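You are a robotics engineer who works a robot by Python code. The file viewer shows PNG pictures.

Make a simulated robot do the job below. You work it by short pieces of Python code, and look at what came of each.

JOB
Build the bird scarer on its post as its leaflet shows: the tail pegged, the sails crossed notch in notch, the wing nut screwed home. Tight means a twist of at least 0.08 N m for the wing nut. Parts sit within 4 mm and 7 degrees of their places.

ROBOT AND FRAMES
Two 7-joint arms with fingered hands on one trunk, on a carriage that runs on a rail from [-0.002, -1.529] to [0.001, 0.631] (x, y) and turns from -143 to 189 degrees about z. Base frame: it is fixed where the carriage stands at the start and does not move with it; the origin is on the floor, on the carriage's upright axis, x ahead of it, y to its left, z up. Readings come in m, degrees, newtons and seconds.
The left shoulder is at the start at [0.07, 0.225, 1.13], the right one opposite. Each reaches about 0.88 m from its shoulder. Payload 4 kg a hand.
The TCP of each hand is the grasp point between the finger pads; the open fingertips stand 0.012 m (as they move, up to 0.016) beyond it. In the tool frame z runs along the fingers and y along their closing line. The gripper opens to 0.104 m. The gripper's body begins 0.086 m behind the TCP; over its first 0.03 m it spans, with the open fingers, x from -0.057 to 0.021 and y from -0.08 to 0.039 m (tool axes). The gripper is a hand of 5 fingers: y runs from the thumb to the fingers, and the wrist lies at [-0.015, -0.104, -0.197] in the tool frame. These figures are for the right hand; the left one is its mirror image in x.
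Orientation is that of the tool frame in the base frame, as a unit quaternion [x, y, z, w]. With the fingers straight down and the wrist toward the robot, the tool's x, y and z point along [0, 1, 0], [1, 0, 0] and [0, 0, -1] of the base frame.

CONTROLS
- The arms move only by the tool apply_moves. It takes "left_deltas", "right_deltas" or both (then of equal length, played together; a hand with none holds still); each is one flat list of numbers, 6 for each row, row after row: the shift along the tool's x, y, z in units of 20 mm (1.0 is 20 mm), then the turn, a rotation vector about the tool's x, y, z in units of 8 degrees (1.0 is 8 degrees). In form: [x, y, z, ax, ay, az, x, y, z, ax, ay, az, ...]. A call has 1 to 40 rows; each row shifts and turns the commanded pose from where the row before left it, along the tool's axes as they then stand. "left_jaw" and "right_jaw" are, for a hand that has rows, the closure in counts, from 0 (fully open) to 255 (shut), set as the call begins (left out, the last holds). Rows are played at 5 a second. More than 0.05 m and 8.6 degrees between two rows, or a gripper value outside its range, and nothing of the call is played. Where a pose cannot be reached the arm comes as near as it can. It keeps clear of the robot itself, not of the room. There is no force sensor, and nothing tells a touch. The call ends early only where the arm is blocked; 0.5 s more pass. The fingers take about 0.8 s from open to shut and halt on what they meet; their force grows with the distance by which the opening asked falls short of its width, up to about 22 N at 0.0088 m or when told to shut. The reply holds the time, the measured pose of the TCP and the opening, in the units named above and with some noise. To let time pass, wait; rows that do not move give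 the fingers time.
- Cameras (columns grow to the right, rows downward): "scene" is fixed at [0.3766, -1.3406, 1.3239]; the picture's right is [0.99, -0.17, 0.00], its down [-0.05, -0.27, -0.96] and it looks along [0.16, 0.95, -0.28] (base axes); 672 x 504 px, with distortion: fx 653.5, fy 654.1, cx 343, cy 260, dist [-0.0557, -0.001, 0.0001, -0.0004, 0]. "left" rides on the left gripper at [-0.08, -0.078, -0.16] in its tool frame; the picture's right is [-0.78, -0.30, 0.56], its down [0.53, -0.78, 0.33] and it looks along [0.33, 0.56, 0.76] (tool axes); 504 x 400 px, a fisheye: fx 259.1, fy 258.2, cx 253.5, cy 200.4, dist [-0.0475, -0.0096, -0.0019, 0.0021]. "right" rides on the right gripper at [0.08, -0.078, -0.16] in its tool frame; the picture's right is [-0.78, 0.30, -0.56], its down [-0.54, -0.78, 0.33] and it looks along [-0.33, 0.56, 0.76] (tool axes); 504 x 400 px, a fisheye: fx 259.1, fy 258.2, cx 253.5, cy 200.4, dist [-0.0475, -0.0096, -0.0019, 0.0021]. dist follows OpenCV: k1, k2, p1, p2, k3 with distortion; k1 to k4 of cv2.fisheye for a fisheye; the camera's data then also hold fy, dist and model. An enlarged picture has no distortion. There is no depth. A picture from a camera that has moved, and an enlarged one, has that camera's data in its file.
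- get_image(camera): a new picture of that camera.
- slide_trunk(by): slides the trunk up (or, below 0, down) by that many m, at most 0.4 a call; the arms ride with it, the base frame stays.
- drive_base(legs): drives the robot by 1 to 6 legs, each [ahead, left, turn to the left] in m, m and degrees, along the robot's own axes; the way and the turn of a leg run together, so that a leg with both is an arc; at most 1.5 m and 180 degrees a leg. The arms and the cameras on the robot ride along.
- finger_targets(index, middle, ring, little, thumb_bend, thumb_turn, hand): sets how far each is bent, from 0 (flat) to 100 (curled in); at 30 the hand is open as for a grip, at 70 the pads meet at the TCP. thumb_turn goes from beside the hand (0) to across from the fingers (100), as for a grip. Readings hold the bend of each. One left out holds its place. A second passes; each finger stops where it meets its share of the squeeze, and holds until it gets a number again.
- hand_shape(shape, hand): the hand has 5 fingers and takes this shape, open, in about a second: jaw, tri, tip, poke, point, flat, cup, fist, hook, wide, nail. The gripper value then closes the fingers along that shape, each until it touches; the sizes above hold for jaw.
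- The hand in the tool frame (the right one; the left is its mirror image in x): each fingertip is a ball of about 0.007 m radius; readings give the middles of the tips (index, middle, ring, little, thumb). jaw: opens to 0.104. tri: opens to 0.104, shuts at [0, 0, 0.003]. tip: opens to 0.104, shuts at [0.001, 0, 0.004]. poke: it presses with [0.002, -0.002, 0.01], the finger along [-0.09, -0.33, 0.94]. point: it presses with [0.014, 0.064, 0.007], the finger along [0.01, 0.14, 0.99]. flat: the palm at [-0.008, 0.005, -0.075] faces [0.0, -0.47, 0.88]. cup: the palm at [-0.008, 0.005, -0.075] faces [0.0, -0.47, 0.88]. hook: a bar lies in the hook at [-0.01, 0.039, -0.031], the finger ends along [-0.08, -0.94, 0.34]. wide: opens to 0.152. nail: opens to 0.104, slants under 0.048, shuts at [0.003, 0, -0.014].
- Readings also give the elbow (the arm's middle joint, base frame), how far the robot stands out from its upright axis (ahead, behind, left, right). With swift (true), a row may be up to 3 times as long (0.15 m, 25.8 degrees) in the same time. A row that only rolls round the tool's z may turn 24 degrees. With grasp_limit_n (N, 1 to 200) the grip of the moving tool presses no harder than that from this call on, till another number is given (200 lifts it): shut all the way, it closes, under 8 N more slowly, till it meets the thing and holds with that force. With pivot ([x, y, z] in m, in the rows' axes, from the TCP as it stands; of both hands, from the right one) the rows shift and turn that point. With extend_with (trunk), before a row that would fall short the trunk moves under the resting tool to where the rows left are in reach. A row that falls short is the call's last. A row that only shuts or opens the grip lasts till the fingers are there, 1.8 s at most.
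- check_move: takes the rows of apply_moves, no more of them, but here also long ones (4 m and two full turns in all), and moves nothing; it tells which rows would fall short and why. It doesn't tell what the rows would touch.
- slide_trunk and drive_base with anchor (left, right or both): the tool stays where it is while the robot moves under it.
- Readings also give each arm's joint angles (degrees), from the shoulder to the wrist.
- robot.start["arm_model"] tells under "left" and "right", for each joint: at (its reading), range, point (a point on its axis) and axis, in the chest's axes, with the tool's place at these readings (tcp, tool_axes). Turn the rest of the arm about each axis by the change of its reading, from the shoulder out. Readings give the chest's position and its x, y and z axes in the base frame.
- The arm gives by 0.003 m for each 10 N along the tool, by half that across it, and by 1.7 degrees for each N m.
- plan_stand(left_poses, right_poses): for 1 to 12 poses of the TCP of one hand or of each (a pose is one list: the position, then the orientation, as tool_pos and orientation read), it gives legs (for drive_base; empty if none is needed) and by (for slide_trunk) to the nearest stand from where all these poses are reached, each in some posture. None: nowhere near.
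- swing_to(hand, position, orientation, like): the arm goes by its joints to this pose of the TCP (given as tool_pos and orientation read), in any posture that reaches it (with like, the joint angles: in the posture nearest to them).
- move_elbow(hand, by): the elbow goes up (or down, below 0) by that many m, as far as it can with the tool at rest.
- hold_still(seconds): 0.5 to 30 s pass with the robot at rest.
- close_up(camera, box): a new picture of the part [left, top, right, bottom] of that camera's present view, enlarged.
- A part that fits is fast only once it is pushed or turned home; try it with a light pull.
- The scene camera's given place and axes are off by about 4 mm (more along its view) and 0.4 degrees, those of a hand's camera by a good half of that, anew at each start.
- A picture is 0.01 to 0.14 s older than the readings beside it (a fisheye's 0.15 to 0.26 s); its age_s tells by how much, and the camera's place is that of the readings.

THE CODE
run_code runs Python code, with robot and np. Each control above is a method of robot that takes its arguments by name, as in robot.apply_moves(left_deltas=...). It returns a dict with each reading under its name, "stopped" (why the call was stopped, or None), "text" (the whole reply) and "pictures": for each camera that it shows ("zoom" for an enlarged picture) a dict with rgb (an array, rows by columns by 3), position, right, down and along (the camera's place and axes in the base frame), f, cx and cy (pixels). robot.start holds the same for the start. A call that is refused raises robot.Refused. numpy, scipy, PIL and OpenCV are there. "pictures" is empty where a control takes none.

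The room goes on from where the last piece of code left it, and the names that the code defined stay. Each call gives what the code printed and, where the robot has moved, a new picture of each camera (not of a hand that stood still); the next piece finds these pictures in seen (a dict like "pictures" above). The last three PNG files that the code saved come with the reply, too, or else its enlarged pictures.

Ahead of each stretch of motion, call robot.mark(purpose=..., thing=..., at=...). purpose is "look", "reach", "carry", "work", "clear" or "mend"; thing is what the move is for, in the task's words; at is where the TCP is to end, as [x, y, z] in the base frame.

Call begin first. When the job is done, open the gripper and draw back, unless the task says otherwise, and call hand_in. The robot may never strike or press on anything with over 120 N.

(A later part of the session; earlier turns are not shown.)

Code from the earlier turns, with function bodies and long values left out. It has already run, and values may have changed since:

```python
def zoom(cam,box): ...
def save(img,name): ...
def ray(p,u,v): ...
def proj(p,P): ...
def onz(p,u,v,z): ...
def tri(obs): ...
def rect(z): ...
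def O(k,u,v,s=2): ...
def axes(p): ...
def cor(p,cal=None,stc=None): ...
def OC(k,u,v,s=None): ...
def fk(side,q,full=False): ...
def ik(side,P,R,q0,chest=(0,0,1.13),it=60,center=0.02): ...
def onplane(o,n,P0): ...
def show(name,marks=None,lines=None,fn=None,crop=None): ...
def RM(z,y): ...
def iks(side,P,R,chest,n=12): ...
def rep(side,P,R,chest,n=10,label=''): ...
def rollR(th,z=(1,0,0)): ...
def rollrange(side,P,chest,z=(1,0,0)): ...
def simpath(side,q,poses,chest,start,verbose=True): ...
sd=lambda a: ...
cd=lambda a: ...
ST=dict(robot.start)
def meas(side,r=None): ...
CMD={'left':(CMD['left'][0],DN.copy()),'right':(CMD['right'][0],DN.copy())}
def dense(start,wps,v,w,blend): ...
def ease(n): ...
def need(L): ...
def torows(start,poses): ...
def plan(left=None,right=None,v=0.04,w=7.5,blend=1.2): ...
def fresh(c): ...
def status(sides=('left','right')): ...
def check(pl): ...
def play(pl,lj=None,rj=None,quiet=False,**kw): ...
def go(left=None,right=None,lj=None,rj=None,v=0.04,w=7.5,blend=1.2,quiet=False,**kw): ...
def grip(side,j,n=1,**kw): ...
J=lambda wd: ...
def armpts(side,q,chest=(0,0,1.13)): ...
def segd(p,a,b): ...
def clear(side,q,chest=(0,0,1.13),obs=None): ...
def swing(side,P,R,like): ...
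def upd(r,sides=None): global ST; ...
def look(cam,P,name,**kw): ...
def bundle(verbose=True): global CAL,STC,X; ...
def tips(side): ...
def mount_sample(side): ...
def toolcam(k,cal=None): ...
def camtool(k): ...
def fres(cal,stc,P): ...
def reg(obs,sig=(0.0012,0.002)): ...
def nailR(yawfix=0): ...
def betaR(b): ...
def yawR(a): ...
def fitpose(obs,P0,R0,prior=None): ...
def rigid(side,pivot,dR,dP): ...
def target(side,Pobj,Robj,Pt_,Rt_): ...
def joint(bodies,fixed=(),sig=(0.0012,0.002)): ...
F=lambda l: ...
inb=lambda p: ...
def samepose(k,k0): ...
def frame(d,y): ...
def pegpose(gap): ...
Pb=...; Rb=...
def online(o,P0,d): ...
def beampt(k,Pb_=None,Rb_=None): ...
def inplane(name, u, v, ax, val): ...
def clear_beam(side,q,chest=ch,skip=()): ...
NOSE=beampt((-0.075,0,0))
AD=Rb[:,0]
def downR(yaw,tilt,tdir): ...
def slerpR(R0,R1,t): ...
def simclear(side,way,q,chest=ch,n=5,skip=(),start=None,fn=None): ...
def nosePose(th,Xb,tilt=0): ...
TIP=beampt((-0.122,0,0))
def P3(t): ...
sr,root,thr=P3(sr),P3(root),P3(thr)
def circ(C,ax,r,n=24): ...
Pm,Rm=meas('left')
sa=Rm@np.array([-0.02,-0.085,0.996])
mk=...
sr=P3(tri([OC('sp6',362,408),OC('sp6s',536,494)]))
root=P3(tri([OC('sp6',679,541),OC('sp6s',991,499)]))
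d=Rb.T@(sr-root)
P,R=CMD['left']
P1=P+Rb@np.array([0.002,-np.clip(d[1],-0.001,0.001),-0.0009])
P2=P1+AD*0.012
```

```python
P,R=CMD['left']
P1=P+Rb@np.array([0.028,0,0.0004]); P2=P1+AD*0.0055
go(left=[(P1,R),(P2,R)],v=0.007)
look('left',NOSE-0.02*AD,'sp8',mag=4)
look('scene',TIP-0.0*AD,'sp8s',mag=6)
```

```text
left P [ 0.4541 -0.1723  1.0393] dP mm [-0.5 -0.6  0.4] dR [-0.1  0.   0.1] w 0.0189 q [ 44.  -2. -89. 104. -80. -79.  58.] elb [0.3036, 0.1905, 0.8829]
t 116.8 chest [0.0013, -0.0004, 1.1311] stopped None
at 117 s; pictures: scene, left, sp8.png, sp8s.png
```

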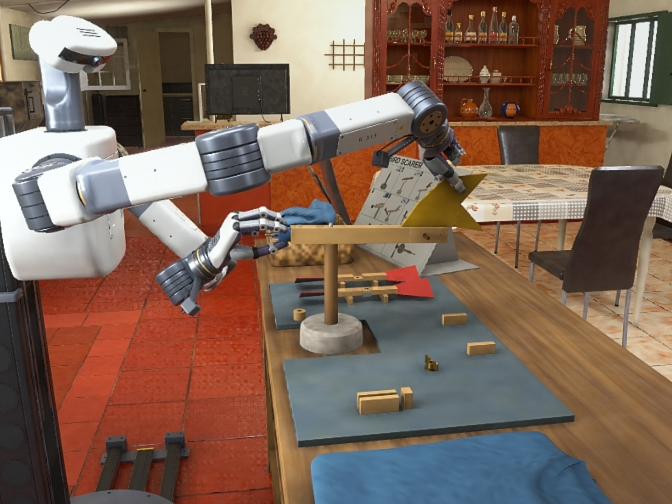

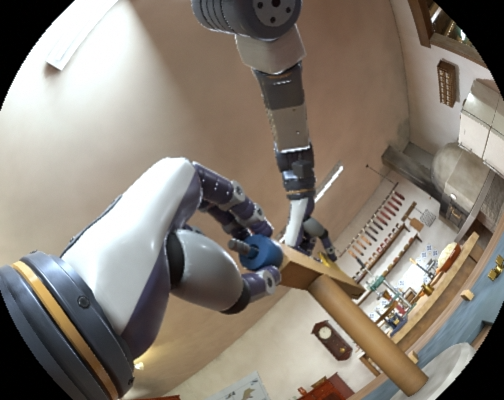

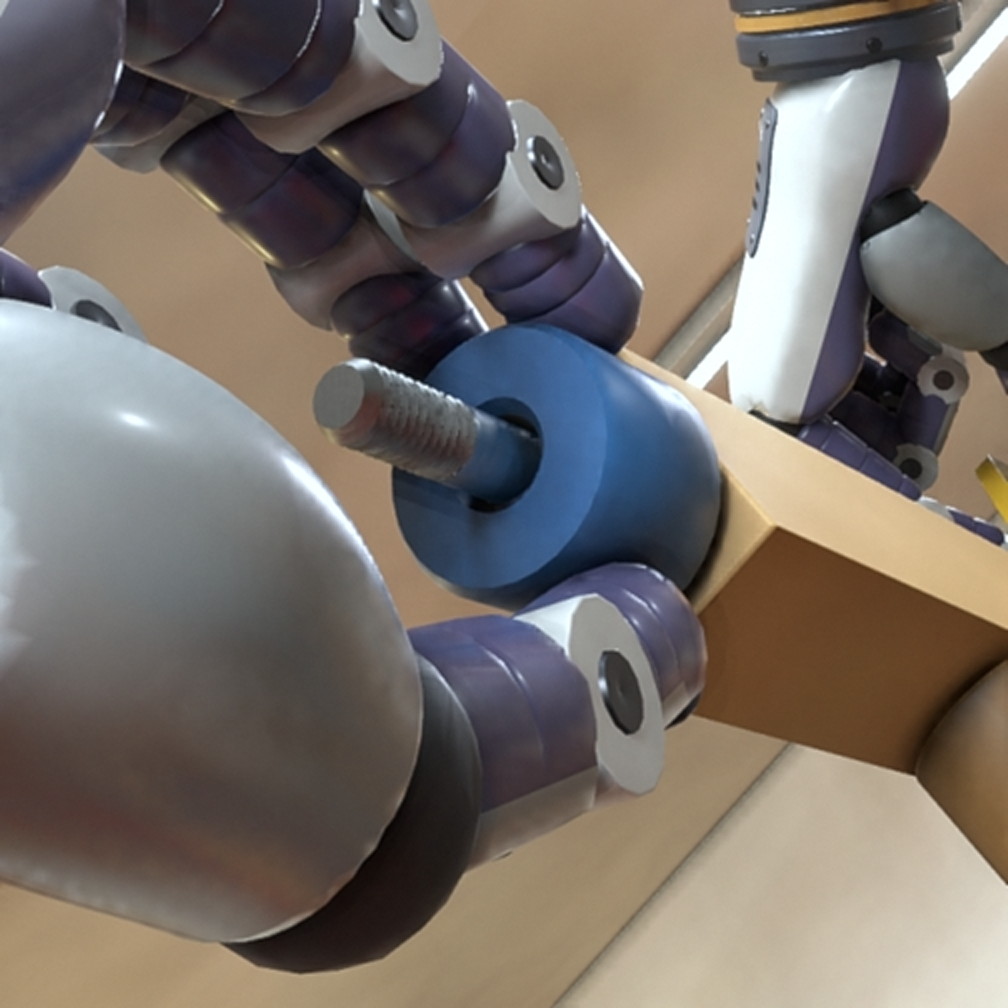

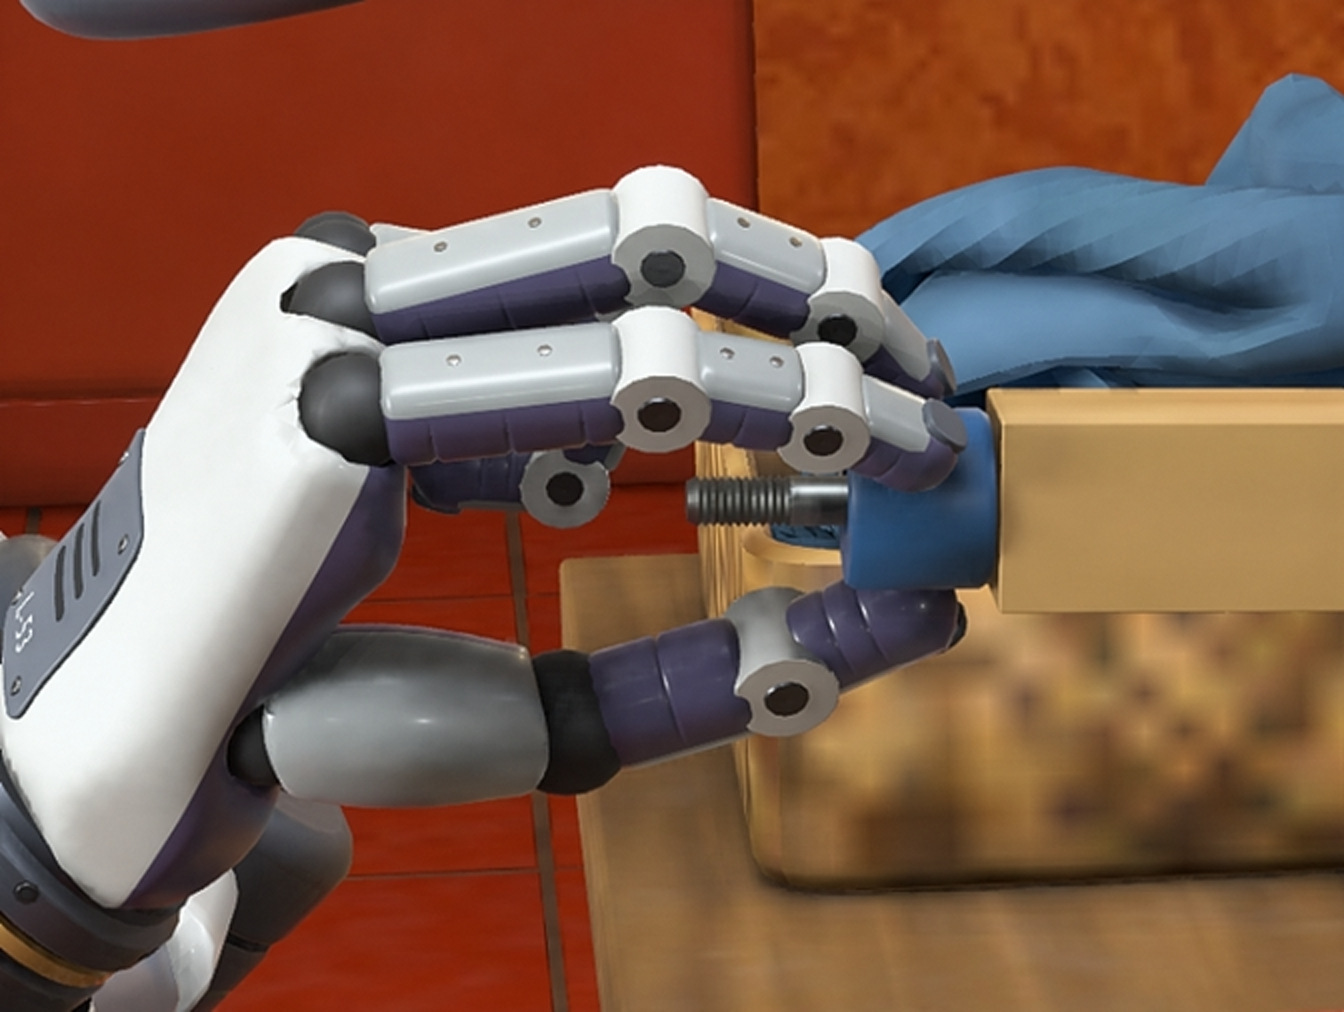

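```python
q0=np.array(ST['left_joint angles'])
P,R=CMD['left']
print({k:np.round(v,4) for k,v in X.items() if k.startswith('s')})
RA=RM((0,0,-1),(0,-1,0))
HA=np.array([0.668,0.127,0.90])
W=[(P-AD*0.06,R),(np.array([0.39,-0.08,1.035]),slerpR(R,RA,0.1)),(np.array([0.54,0.08,0.98]),slerpR(R,RA,0.6)),(HA,RA)]
simclear('left',W,q0,n=2)
print(check(plan(left=W)))
```

```text
{'spacer': array([ 0.7037, -0.1462,  0.854 ]), 'sailA': array([0.6518, 0.1262, 0.8538]), 'sailB': array([0.6521, 0.0215, 0.8598]), 'sB_t1': array([ 0.8021, -0.0063,  0.8392]), 'sB_t2': array([0.8019, 0.0491, 0.8694]), 'sA_t2': array([0.8014, 0.1539, 0.8692]), 'sA_t3': array([0.5024, 0.0979, 0.8693]), 'sA_t4': array([0.5023, 0.1541, 0.8388]), 'sB_t3': array([ 0.5031, -0.0074,  0.8693]), 'sB_t4': array([0.5026, 0.0495, 0.8391])}
[ 0.425 -0.172  1.04 ] [ 36  -3 -87 107 -86 -75  53] 0.0 (np.float64(-0.001), 23)
[ 0.395 -0.173  1.041] [ 30  -4 -86 109 -91 -72  50] 0.0 (np.float64(0.006), 23)
[ 0.392 -0.126  1.038] [ 25   4 -83 122 -85 -66  44] 0.0 (np.float64(0.015), 22)
[ 0.39  -0.08   1.035] [ 22  13 -79 132 -78 -61  39] 0.0 (np.float64(0.046), 22)
[0.465 0.    1.007] [ 36  38 -60 142 -16 -52  30] 0.0001 (np.float64(0.104), 22)
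[0.54 0.08 0.98] [ 71  58 -74 124  55 -29   1] 0.0 (np.float64(0.172), 21)
[0.604 0.104 0.94 ] [ 84  47 -86  95 107 -43 -46] 0.0 (np.float64(0.19), 21)
[0.668 0.127 0.9  ] [ 82  25 -79  51 113 -77 -69] 0.0 (np.float64(0.216), 21)
every row is in reach
left fingertips at the last pose, as now bent (base frame): [[0.658, 0.112, 0.897], [0.676, 0.111, 0.897], [0.692, 0.132, 0.966], [0.704, 0.132, 0.972], [0.666, 0.147, 0.898]]
None
at 117 s; pictures: scene
```

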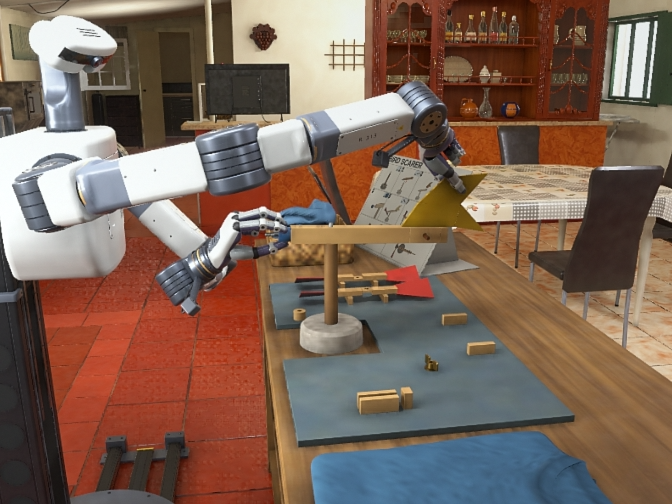

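```python
robot.mark(purpose='clear',thing='spacer',at=[0.395,-0.173,1.041])
grip('left',J(0.05))
P,R=CMD['left']
go(left=[(P-AD*0.05,R)],v=0.025,quiet=True)
robot.mark(purpose='reach',thing='first sail',at=[0.673,0.126,0.857])
P,R=CMD['left']
W=[(np.array([0.405,-0.09,1.035]),slerpR(R,RA,0.1)),(np.array([0.56,0.04,0.98]),slerpR(R,RA,0.6)),(HA,RA)]
go(left=W,v=0.04)
look('left',X['sailA']+[0.015,0,0],'sa1',mag=3,marks=[X['sailA']])
look('scene',X['sailA']+[0.01,-0.05,0],'sa1s',mag=6,marks=[X['sailA']]+tips('left'))
look('scene',TIP,'sp9s',mag=6)
```

```text
left P [ 0.454  -0.1723  1.0394] dP mm [-0.6 -0.6  0.5] dR [-0.1  0.   0.1] w 0.05 q [ 44.  -2. -89. 104. -80. -79.  58.] elb [0.3036, 0.1905, 0.8829]
t 118.4 chest [0.0013, -0.0004, 1.1311] stopped None
left P [0.6664 0.1273 0.9015] dP mm [-1.6  0.3  1.5] dR [ 0.   0.3 -0.1] w 0.05 q [ 90.  25. -98.  51. 131. -70. -72.] elb [0.3867, 0.3514, 1.1299]
t 123.6 chest [-0.0002, 0.0006, 1.1307] stopped None
at 124 s; pictures: scene, left, sa1.png, sa1s.png, sp9s.png
```

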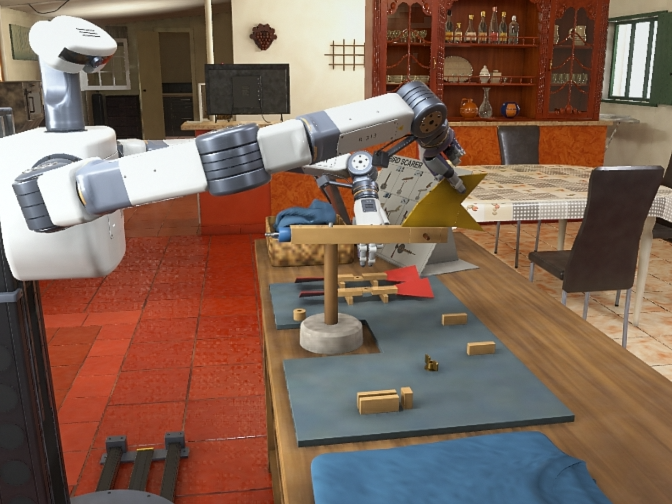

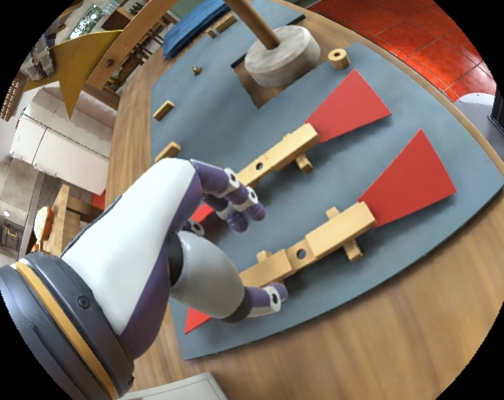

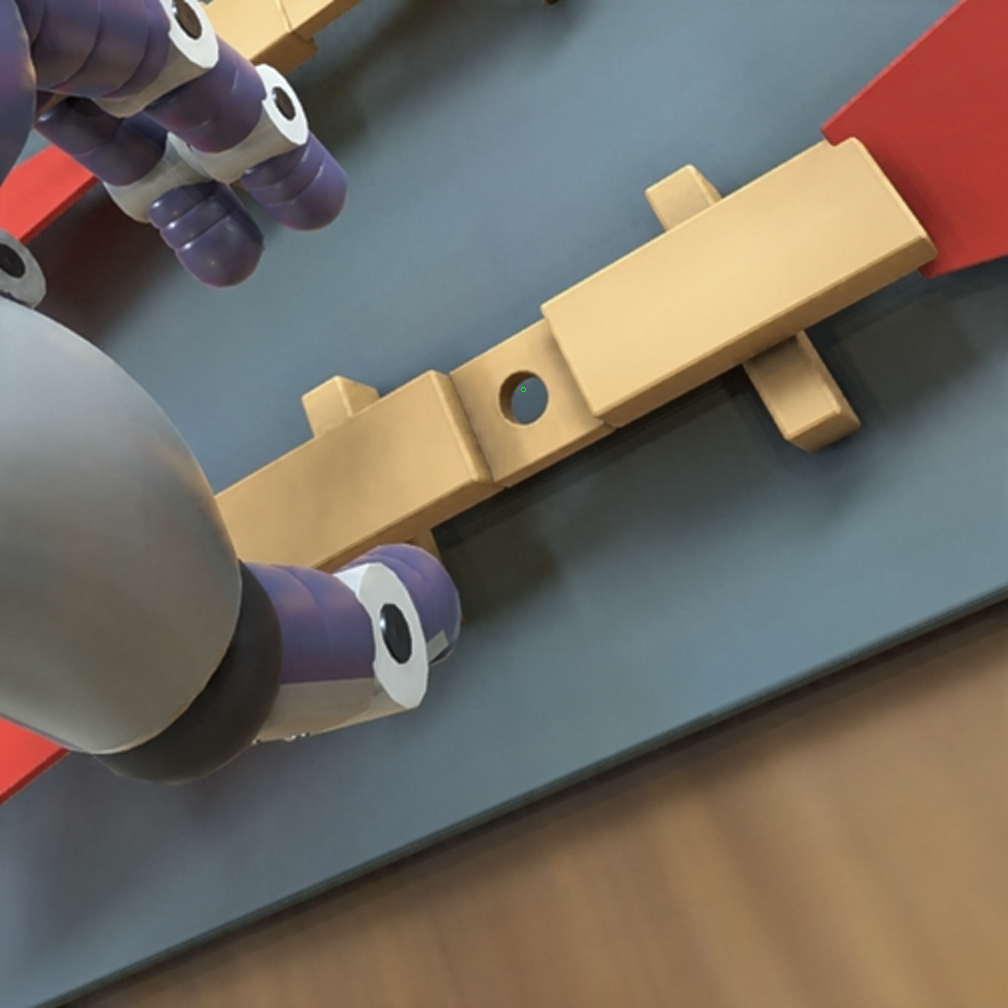

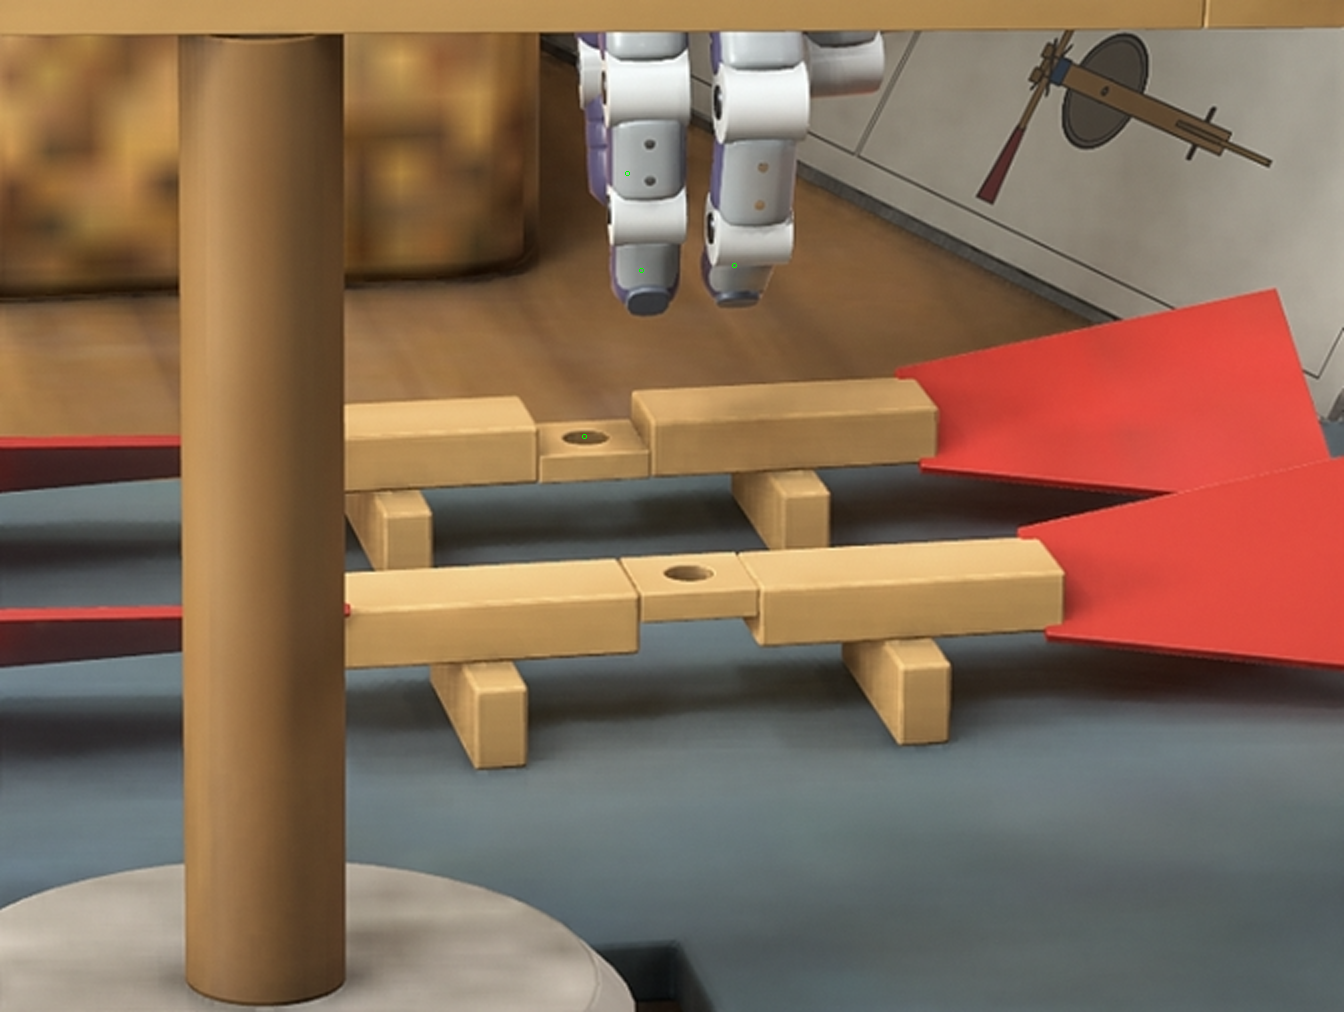

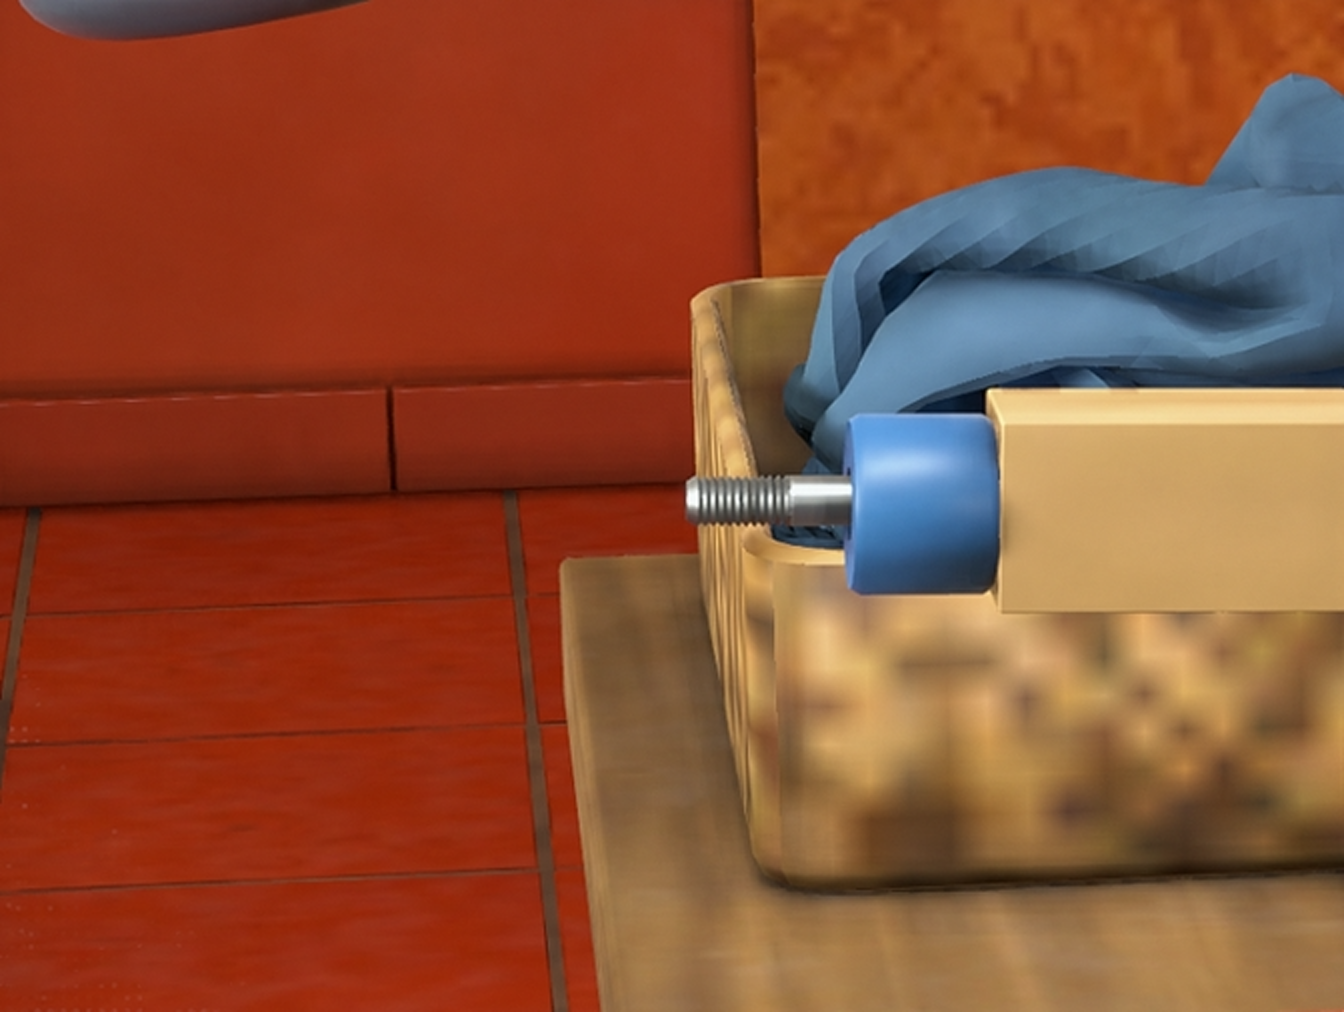

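```python
UP=np.array([0,0,1.])
def onz(n,u,v,z): return onplane(OC(n,u,v),UP,np.array([0,0,z]))
h=onz('sa1',522,397,0.8538); print('hole',h)
for nm,uv,z in [('n- far',(541,308),.8598),('n- near',(596,415),.8598),('n+ far',(432,371),.8598),('n+ near',(479,477),.8598),('end far',(854,137),.8598),('end near',(929,240),.8598),
   ('blk+ a',(302,397),.8478),('blk+ b',(335,378),.8478),('blk- a',(645,192),.8478),('blk- b',(691,166),.8478),('blk- c',(786,436),.8478),('blk- d',(838,408),.8478),('hole l',(499,404),.8538),('hole r',(547,391),.8538),('hole t',(522,371),.8538),('hole b',(523,424),.8538)]:
    print(nm,np.round((onz('sa1',*uv,z)-h)*1000,1))
print(P3(tri([OC('sa1',522,397),OC('sa1s',585,437)])))
look('left',X['sailB'],'sb0',mag=3,marks=[X['sailB']])
```

```text
hole [0.6527 0.1273 0.8538]
n- far [-11.9 -10.1   6. ]
n- near [-12.3  10.9   6. ]
n+ far [ 11.6 -10.2   6. ]
n+ near [11.1 10.7  6. ]
end far [-70.1  -8.4   6. ]
end near [-70.3  11.6   6. ]
blk+ a [ 44.7 -24.5  -6. ]
blk+ b [ 36.2 -24.3  -6. ]
blk- a [-35.7 -24.2  -6. ]
blk- b [-45.1 -23.9  -6. ]
blk- c [-35.8  24.6  -6. ]
blk- d [-45.   24.4  -6. ]
hole l [ 4.5 -0.9  0. ]
hole r [-4.6  1.3  0. ]
hole t [-2.  -4.1  0. ]
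hole b [1.9 4.3 0. ]
[0.6524 0.1272 0.8534]
at 124 s; pictures: sb0.png
```

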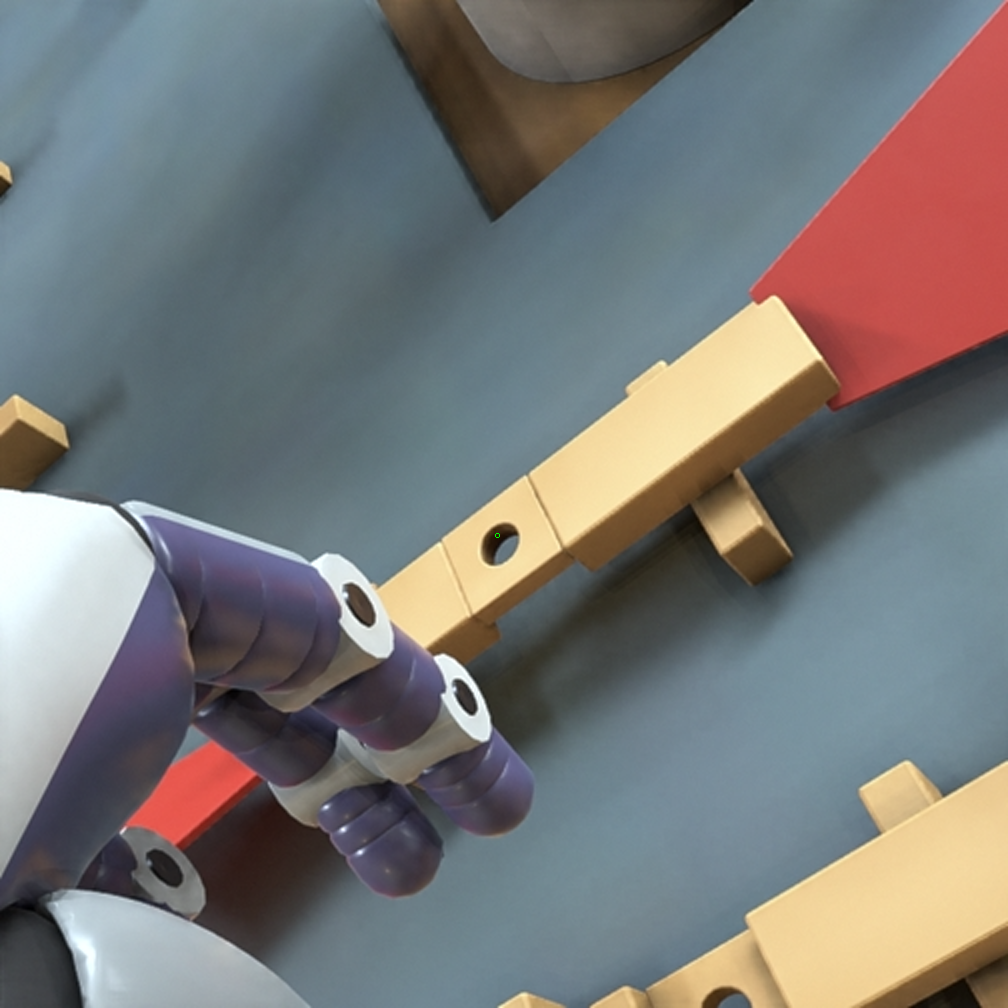

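```python
hA=np.array([0.6524,0.1270,0.8538])
RA2=downR(-90.7,0,0)
G=np.array([hA[0]+0.0215,hA[1]-0.0005,0.8574])
robot.mark(purpose='reach',thing='first sail',at=[float(v) for v in G])
go(left=[(G+np.array([0,0,0.02]),RA2),(G,RA2)],lj=J(0.045),v=0.014,blend=0.6)
print(ST['left_fingertips'],tips('left'))
look('left',hA+[0.015,0,0],'sa2',mag=4,marks=[hA])
look('scene',hA+[0.01,0,0],'sa2s',mag=6,marks=[hA]+tips('left'))
```

```text
left P [0.6709 0.1264 0.858 ] dP mm [-3.  -0.1  0.6] dR [ 0.1 -0.1  0.1] w 0.0446 q [ 86.  23. -98.  47. 131. -69. -77.] elb [0.3875, 0.336, 1.1063]
t 125.5 chest [-0.0002, 0.0006, 1.1305] stopped None
[[-0.0089, 0.0304, 0.0043], [0.0073, 0.0287, 0.0041], [0.0256, -0.0067, -0.0569], [0.0362, -0.0072, -0.0619], [0.0001, -0.0304, 0.003]] [array([0.6617, 0.0961, 0.8536]), array([0.6779, 0.0976, 0.8539]), array([0.6965, 0.1327, 0.915 ]), array([0.707 , 0.1331, 0.92  ]), array([0.6713, 0.1568, 0.8551])]
at 126 s; pictures: scene, left, sa2.png, sa2s.png
```

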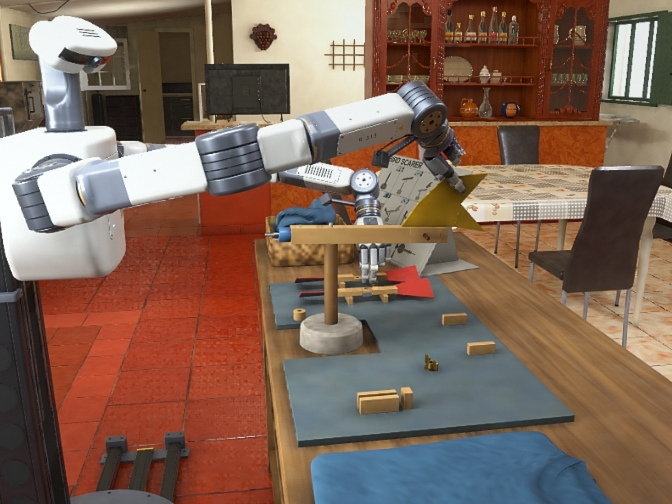

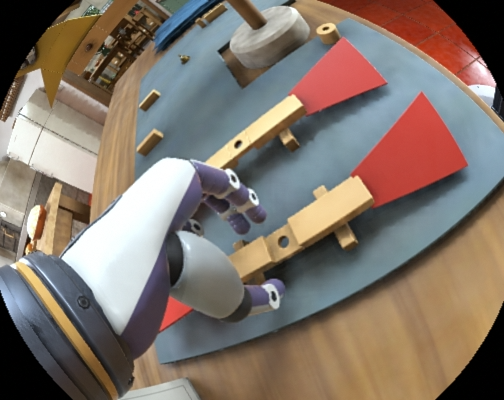

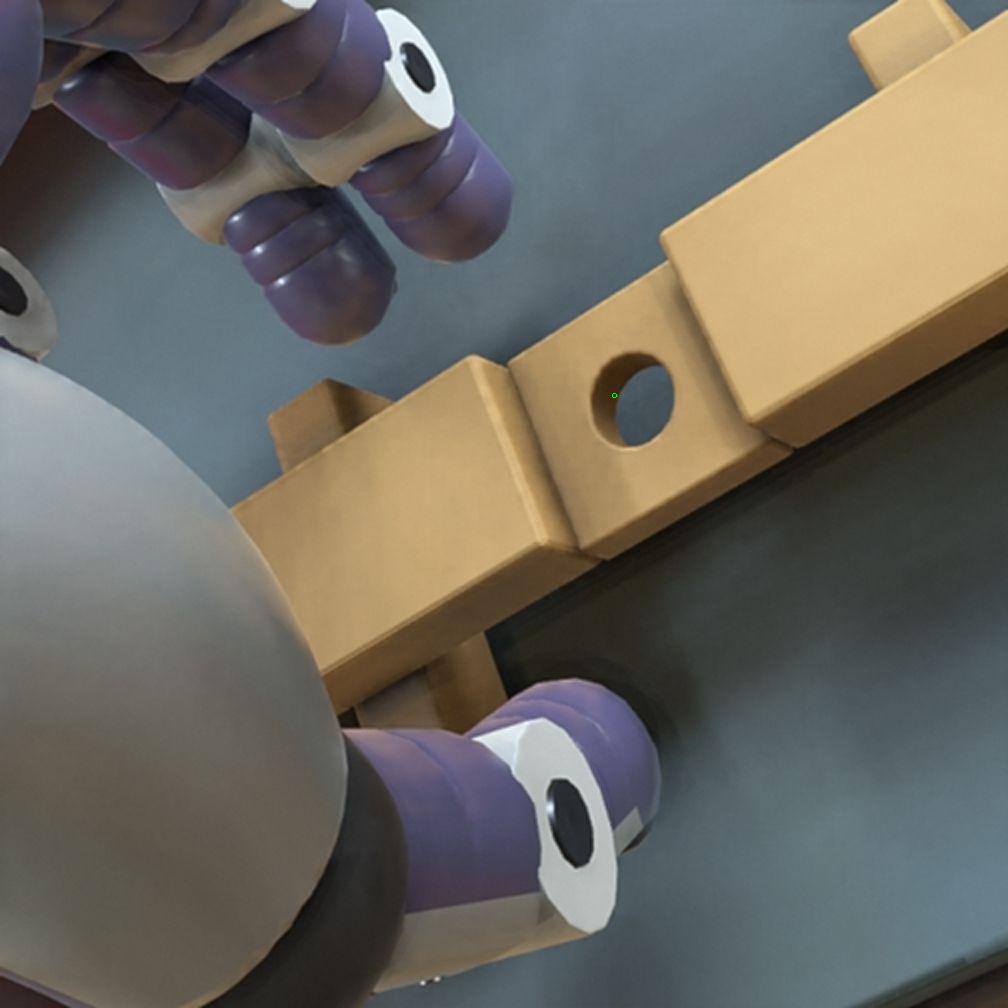

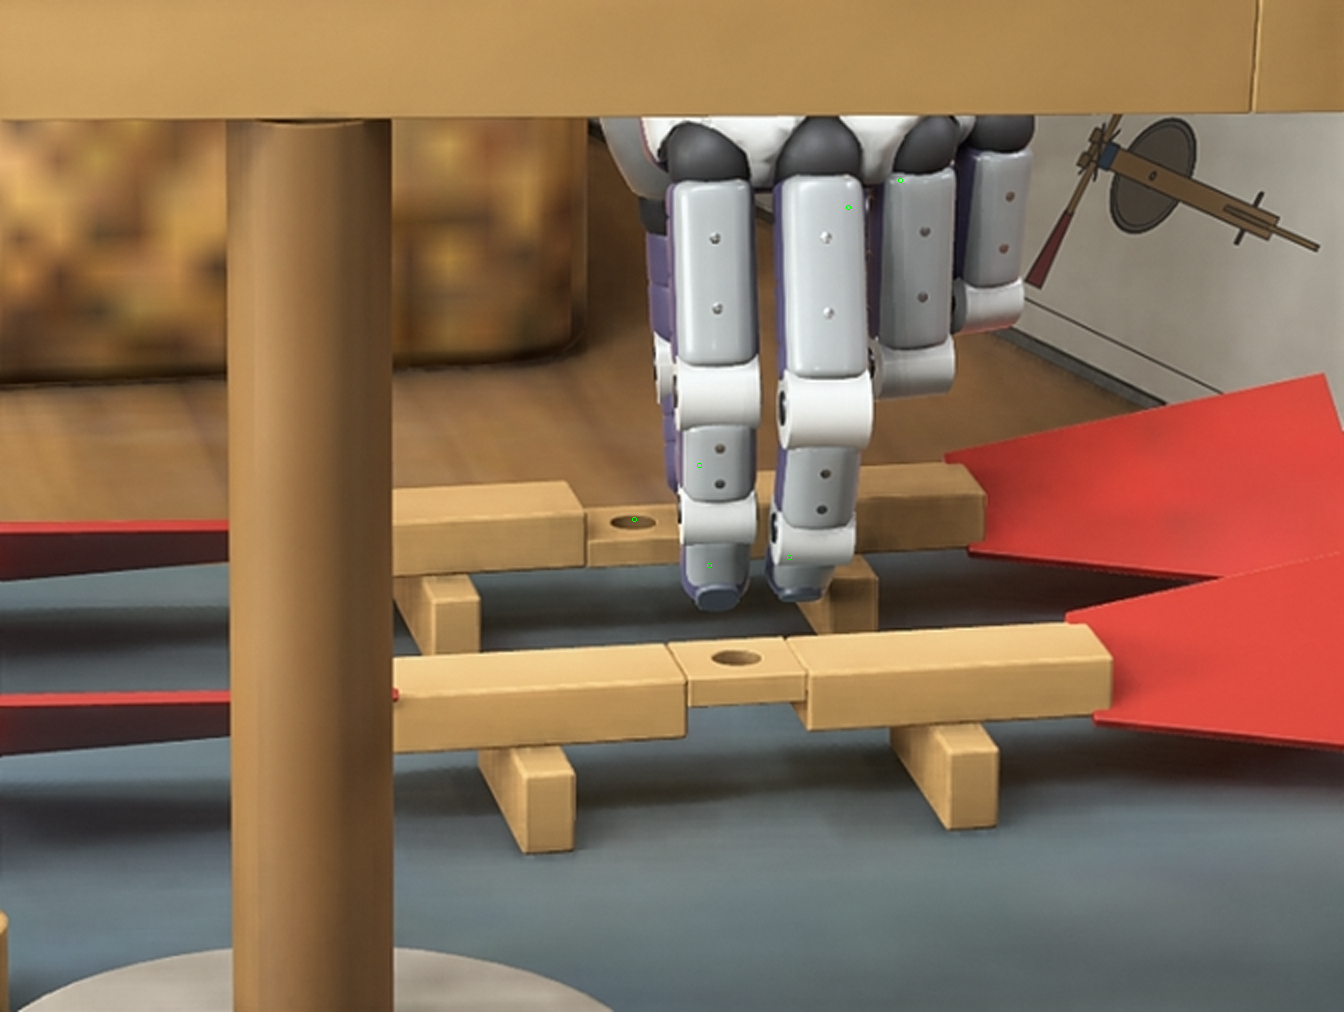

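```python
grip('left',255,grasp_limit_n=9)
print(ST['left_fingertips'])
look('left',hA+[0.015,0,0],'sa3',mag=4,marks=[hA])
w=ST['left_gripper_width']
if 0.012<w<0.024:
    robot.mark(purpose='carry',thing='first sail',at=[0.445,-0.15,1.039])
    P,R=CMD['left']
    go(left=[(P+np.array([0,0,0.012]),R),(P+np.array([-0.005,-0.005,0.05]),R)],v=0.015)
    print(ST['left_fingertips'])
    P,R=CMD['left']
    look('left',P+[-0.006,0,-0.004],'sa4',mag=4)
    look('scene',P+[-0.02,0,0],'sa4s',mag=3.5)
```

```text
left P [0.6711 0.1264 0.8582] dP mm [-2.8 -0.1  0.8] dR [ 0.2 -0.1  0.2] w 0.0156 q [ 86.  23. -98.  47. 131. -69. -77.] elb [0.3875, 0.336, 1.1063]
t 128.3 chest [-0.0002, 0.0005, 1.1305] stopped None
[[-0.0089, 0.0125, 0.0053], [0.0089, 0.0132, 0.0043], [0.0254, -0.0076, -0.0597], [0.0349, -0.0081, -0.0658], [-0.0004, -0.0197, 0.0031]]
left P [0.6668 0.1237 0.9071] dP mm [-2.1  2.2 -0.3] dR [ 0.2 -0.1  0.1] w 0.0148 q [ 91.  25. -98.  51. 131. -70. -73.] elb [0.3895, 0.3489, 1.1362]
t 129.8 chest [-0.0007, -0.0015, 1.1327] stopped None
[[-0.0095, 0.0094, 0.0034], [0.0089, 0.0132, 0.0043], [0.0253, -0.004, -0.0654], [0.0375, -0.0055, -0.0699], [-0.0017, -0.0187, 0.0033]]
at 130 s; pictures: scene, left, sa3.png, sa4.png, sa4s.png
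```

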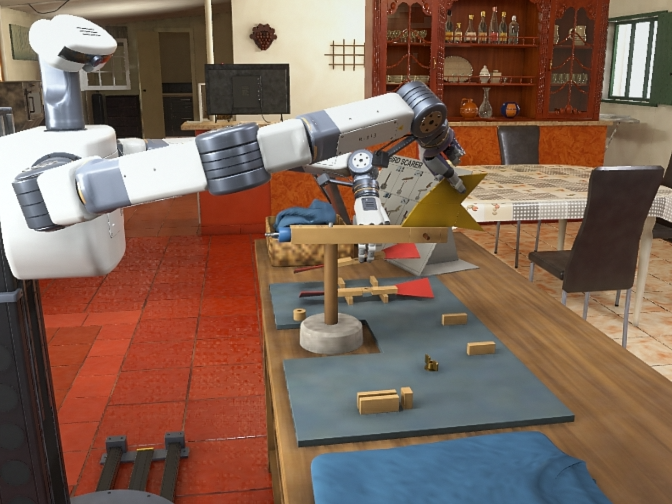

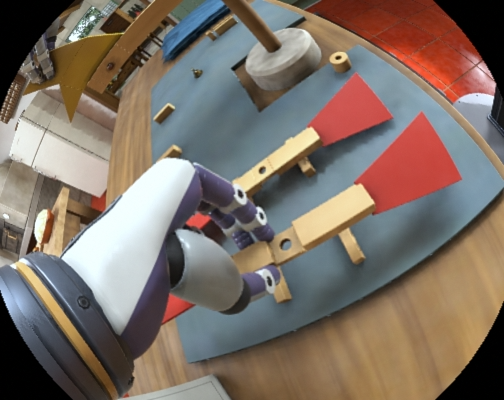

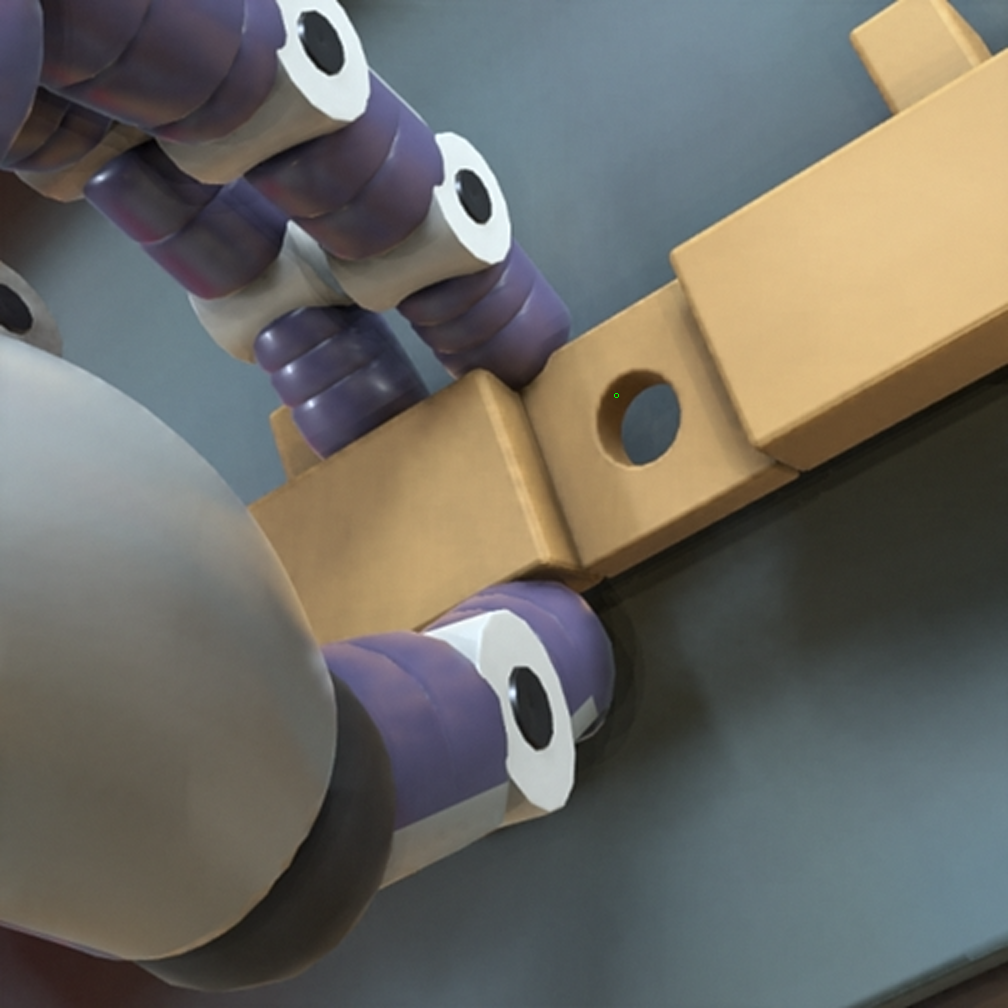

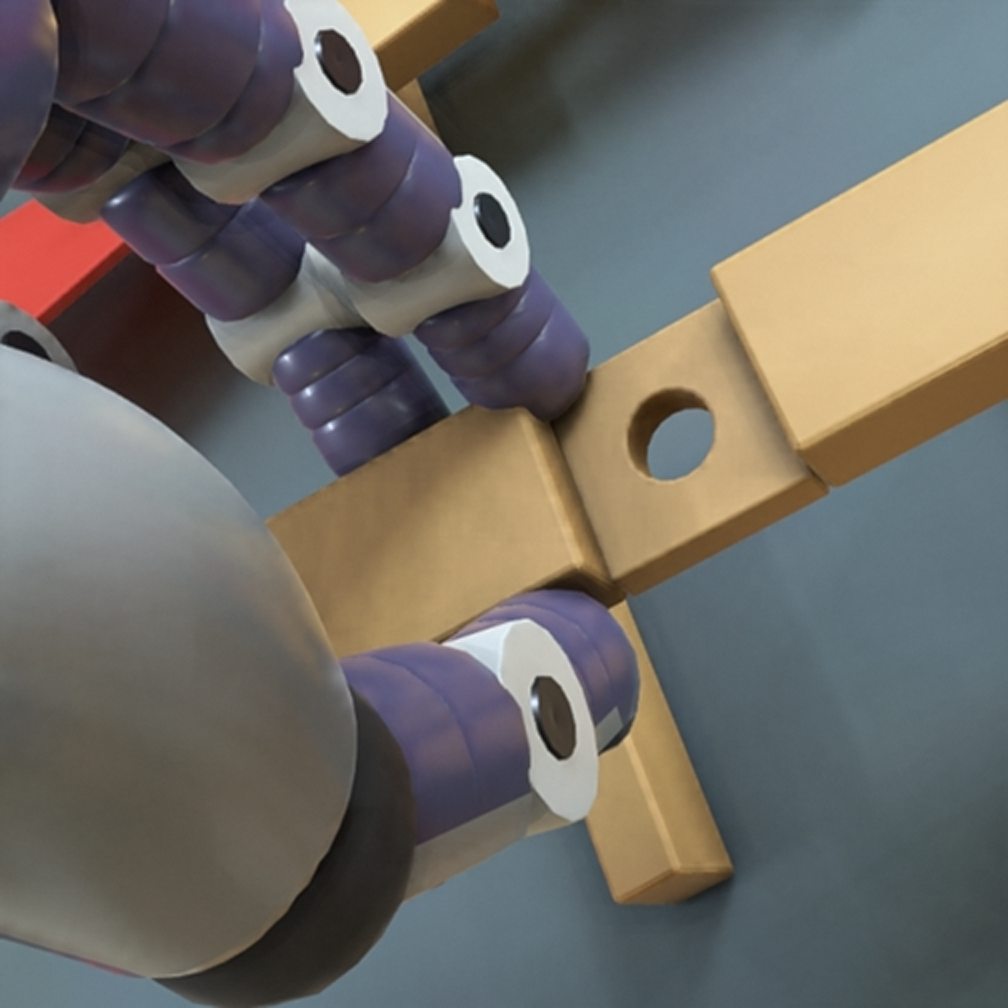

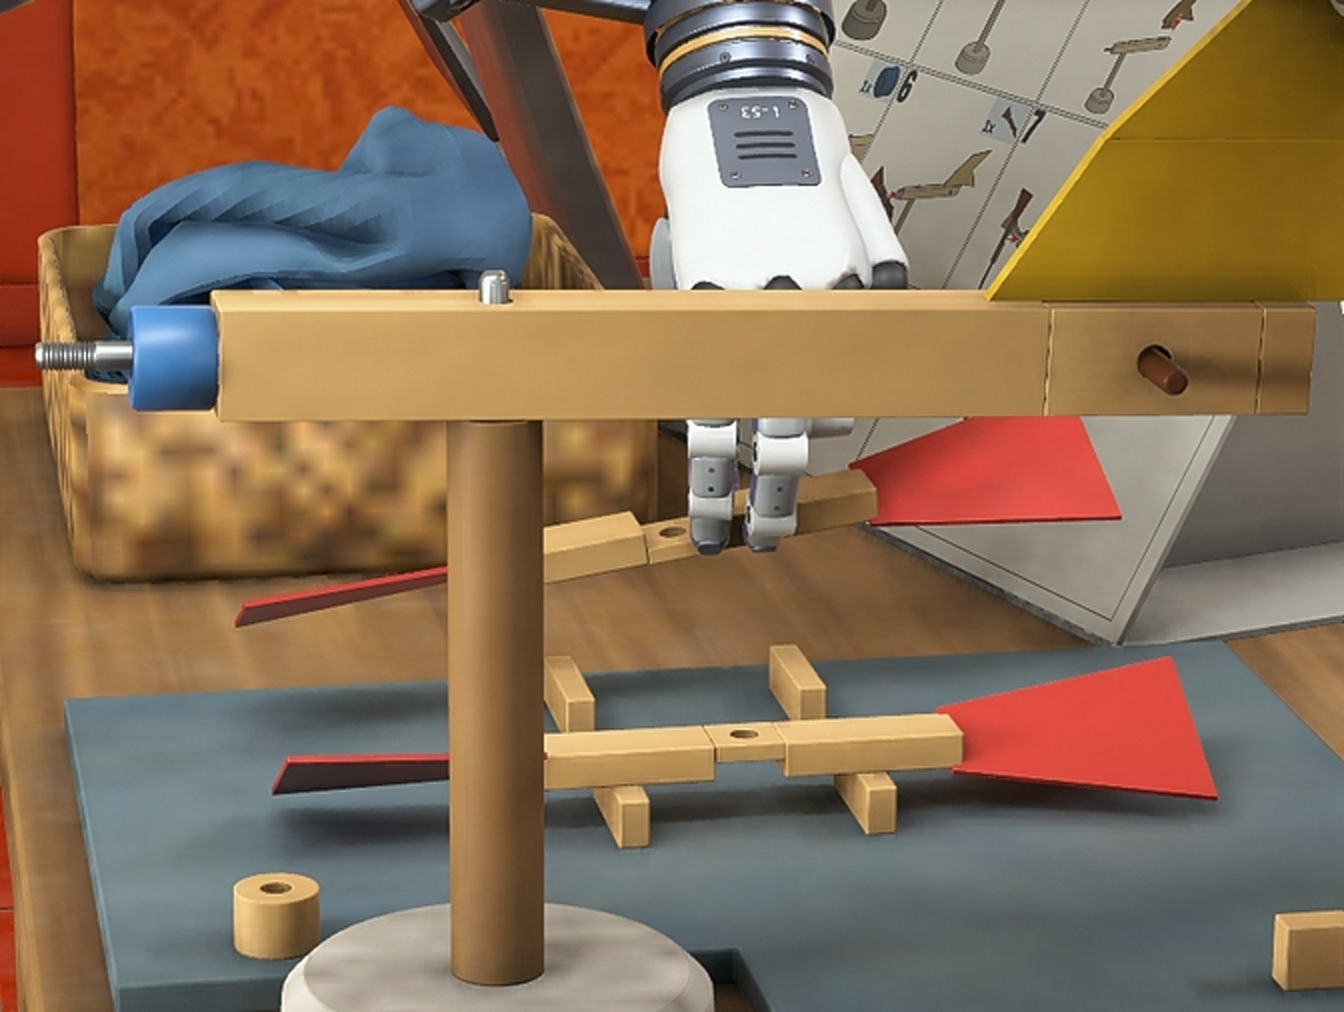

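```python
P,R=CMD['left']
look('left',P+[-0.006,0,-0.004],'sa5',mag=4)
look('scene',P+[-0.02,0,0],'sa5s',mag=3.5)
r=robot.get_image(camera='left'); print(r['text'])
```

```text
taken
at 130 s; pictures: sa5.png, sa5s.png
```

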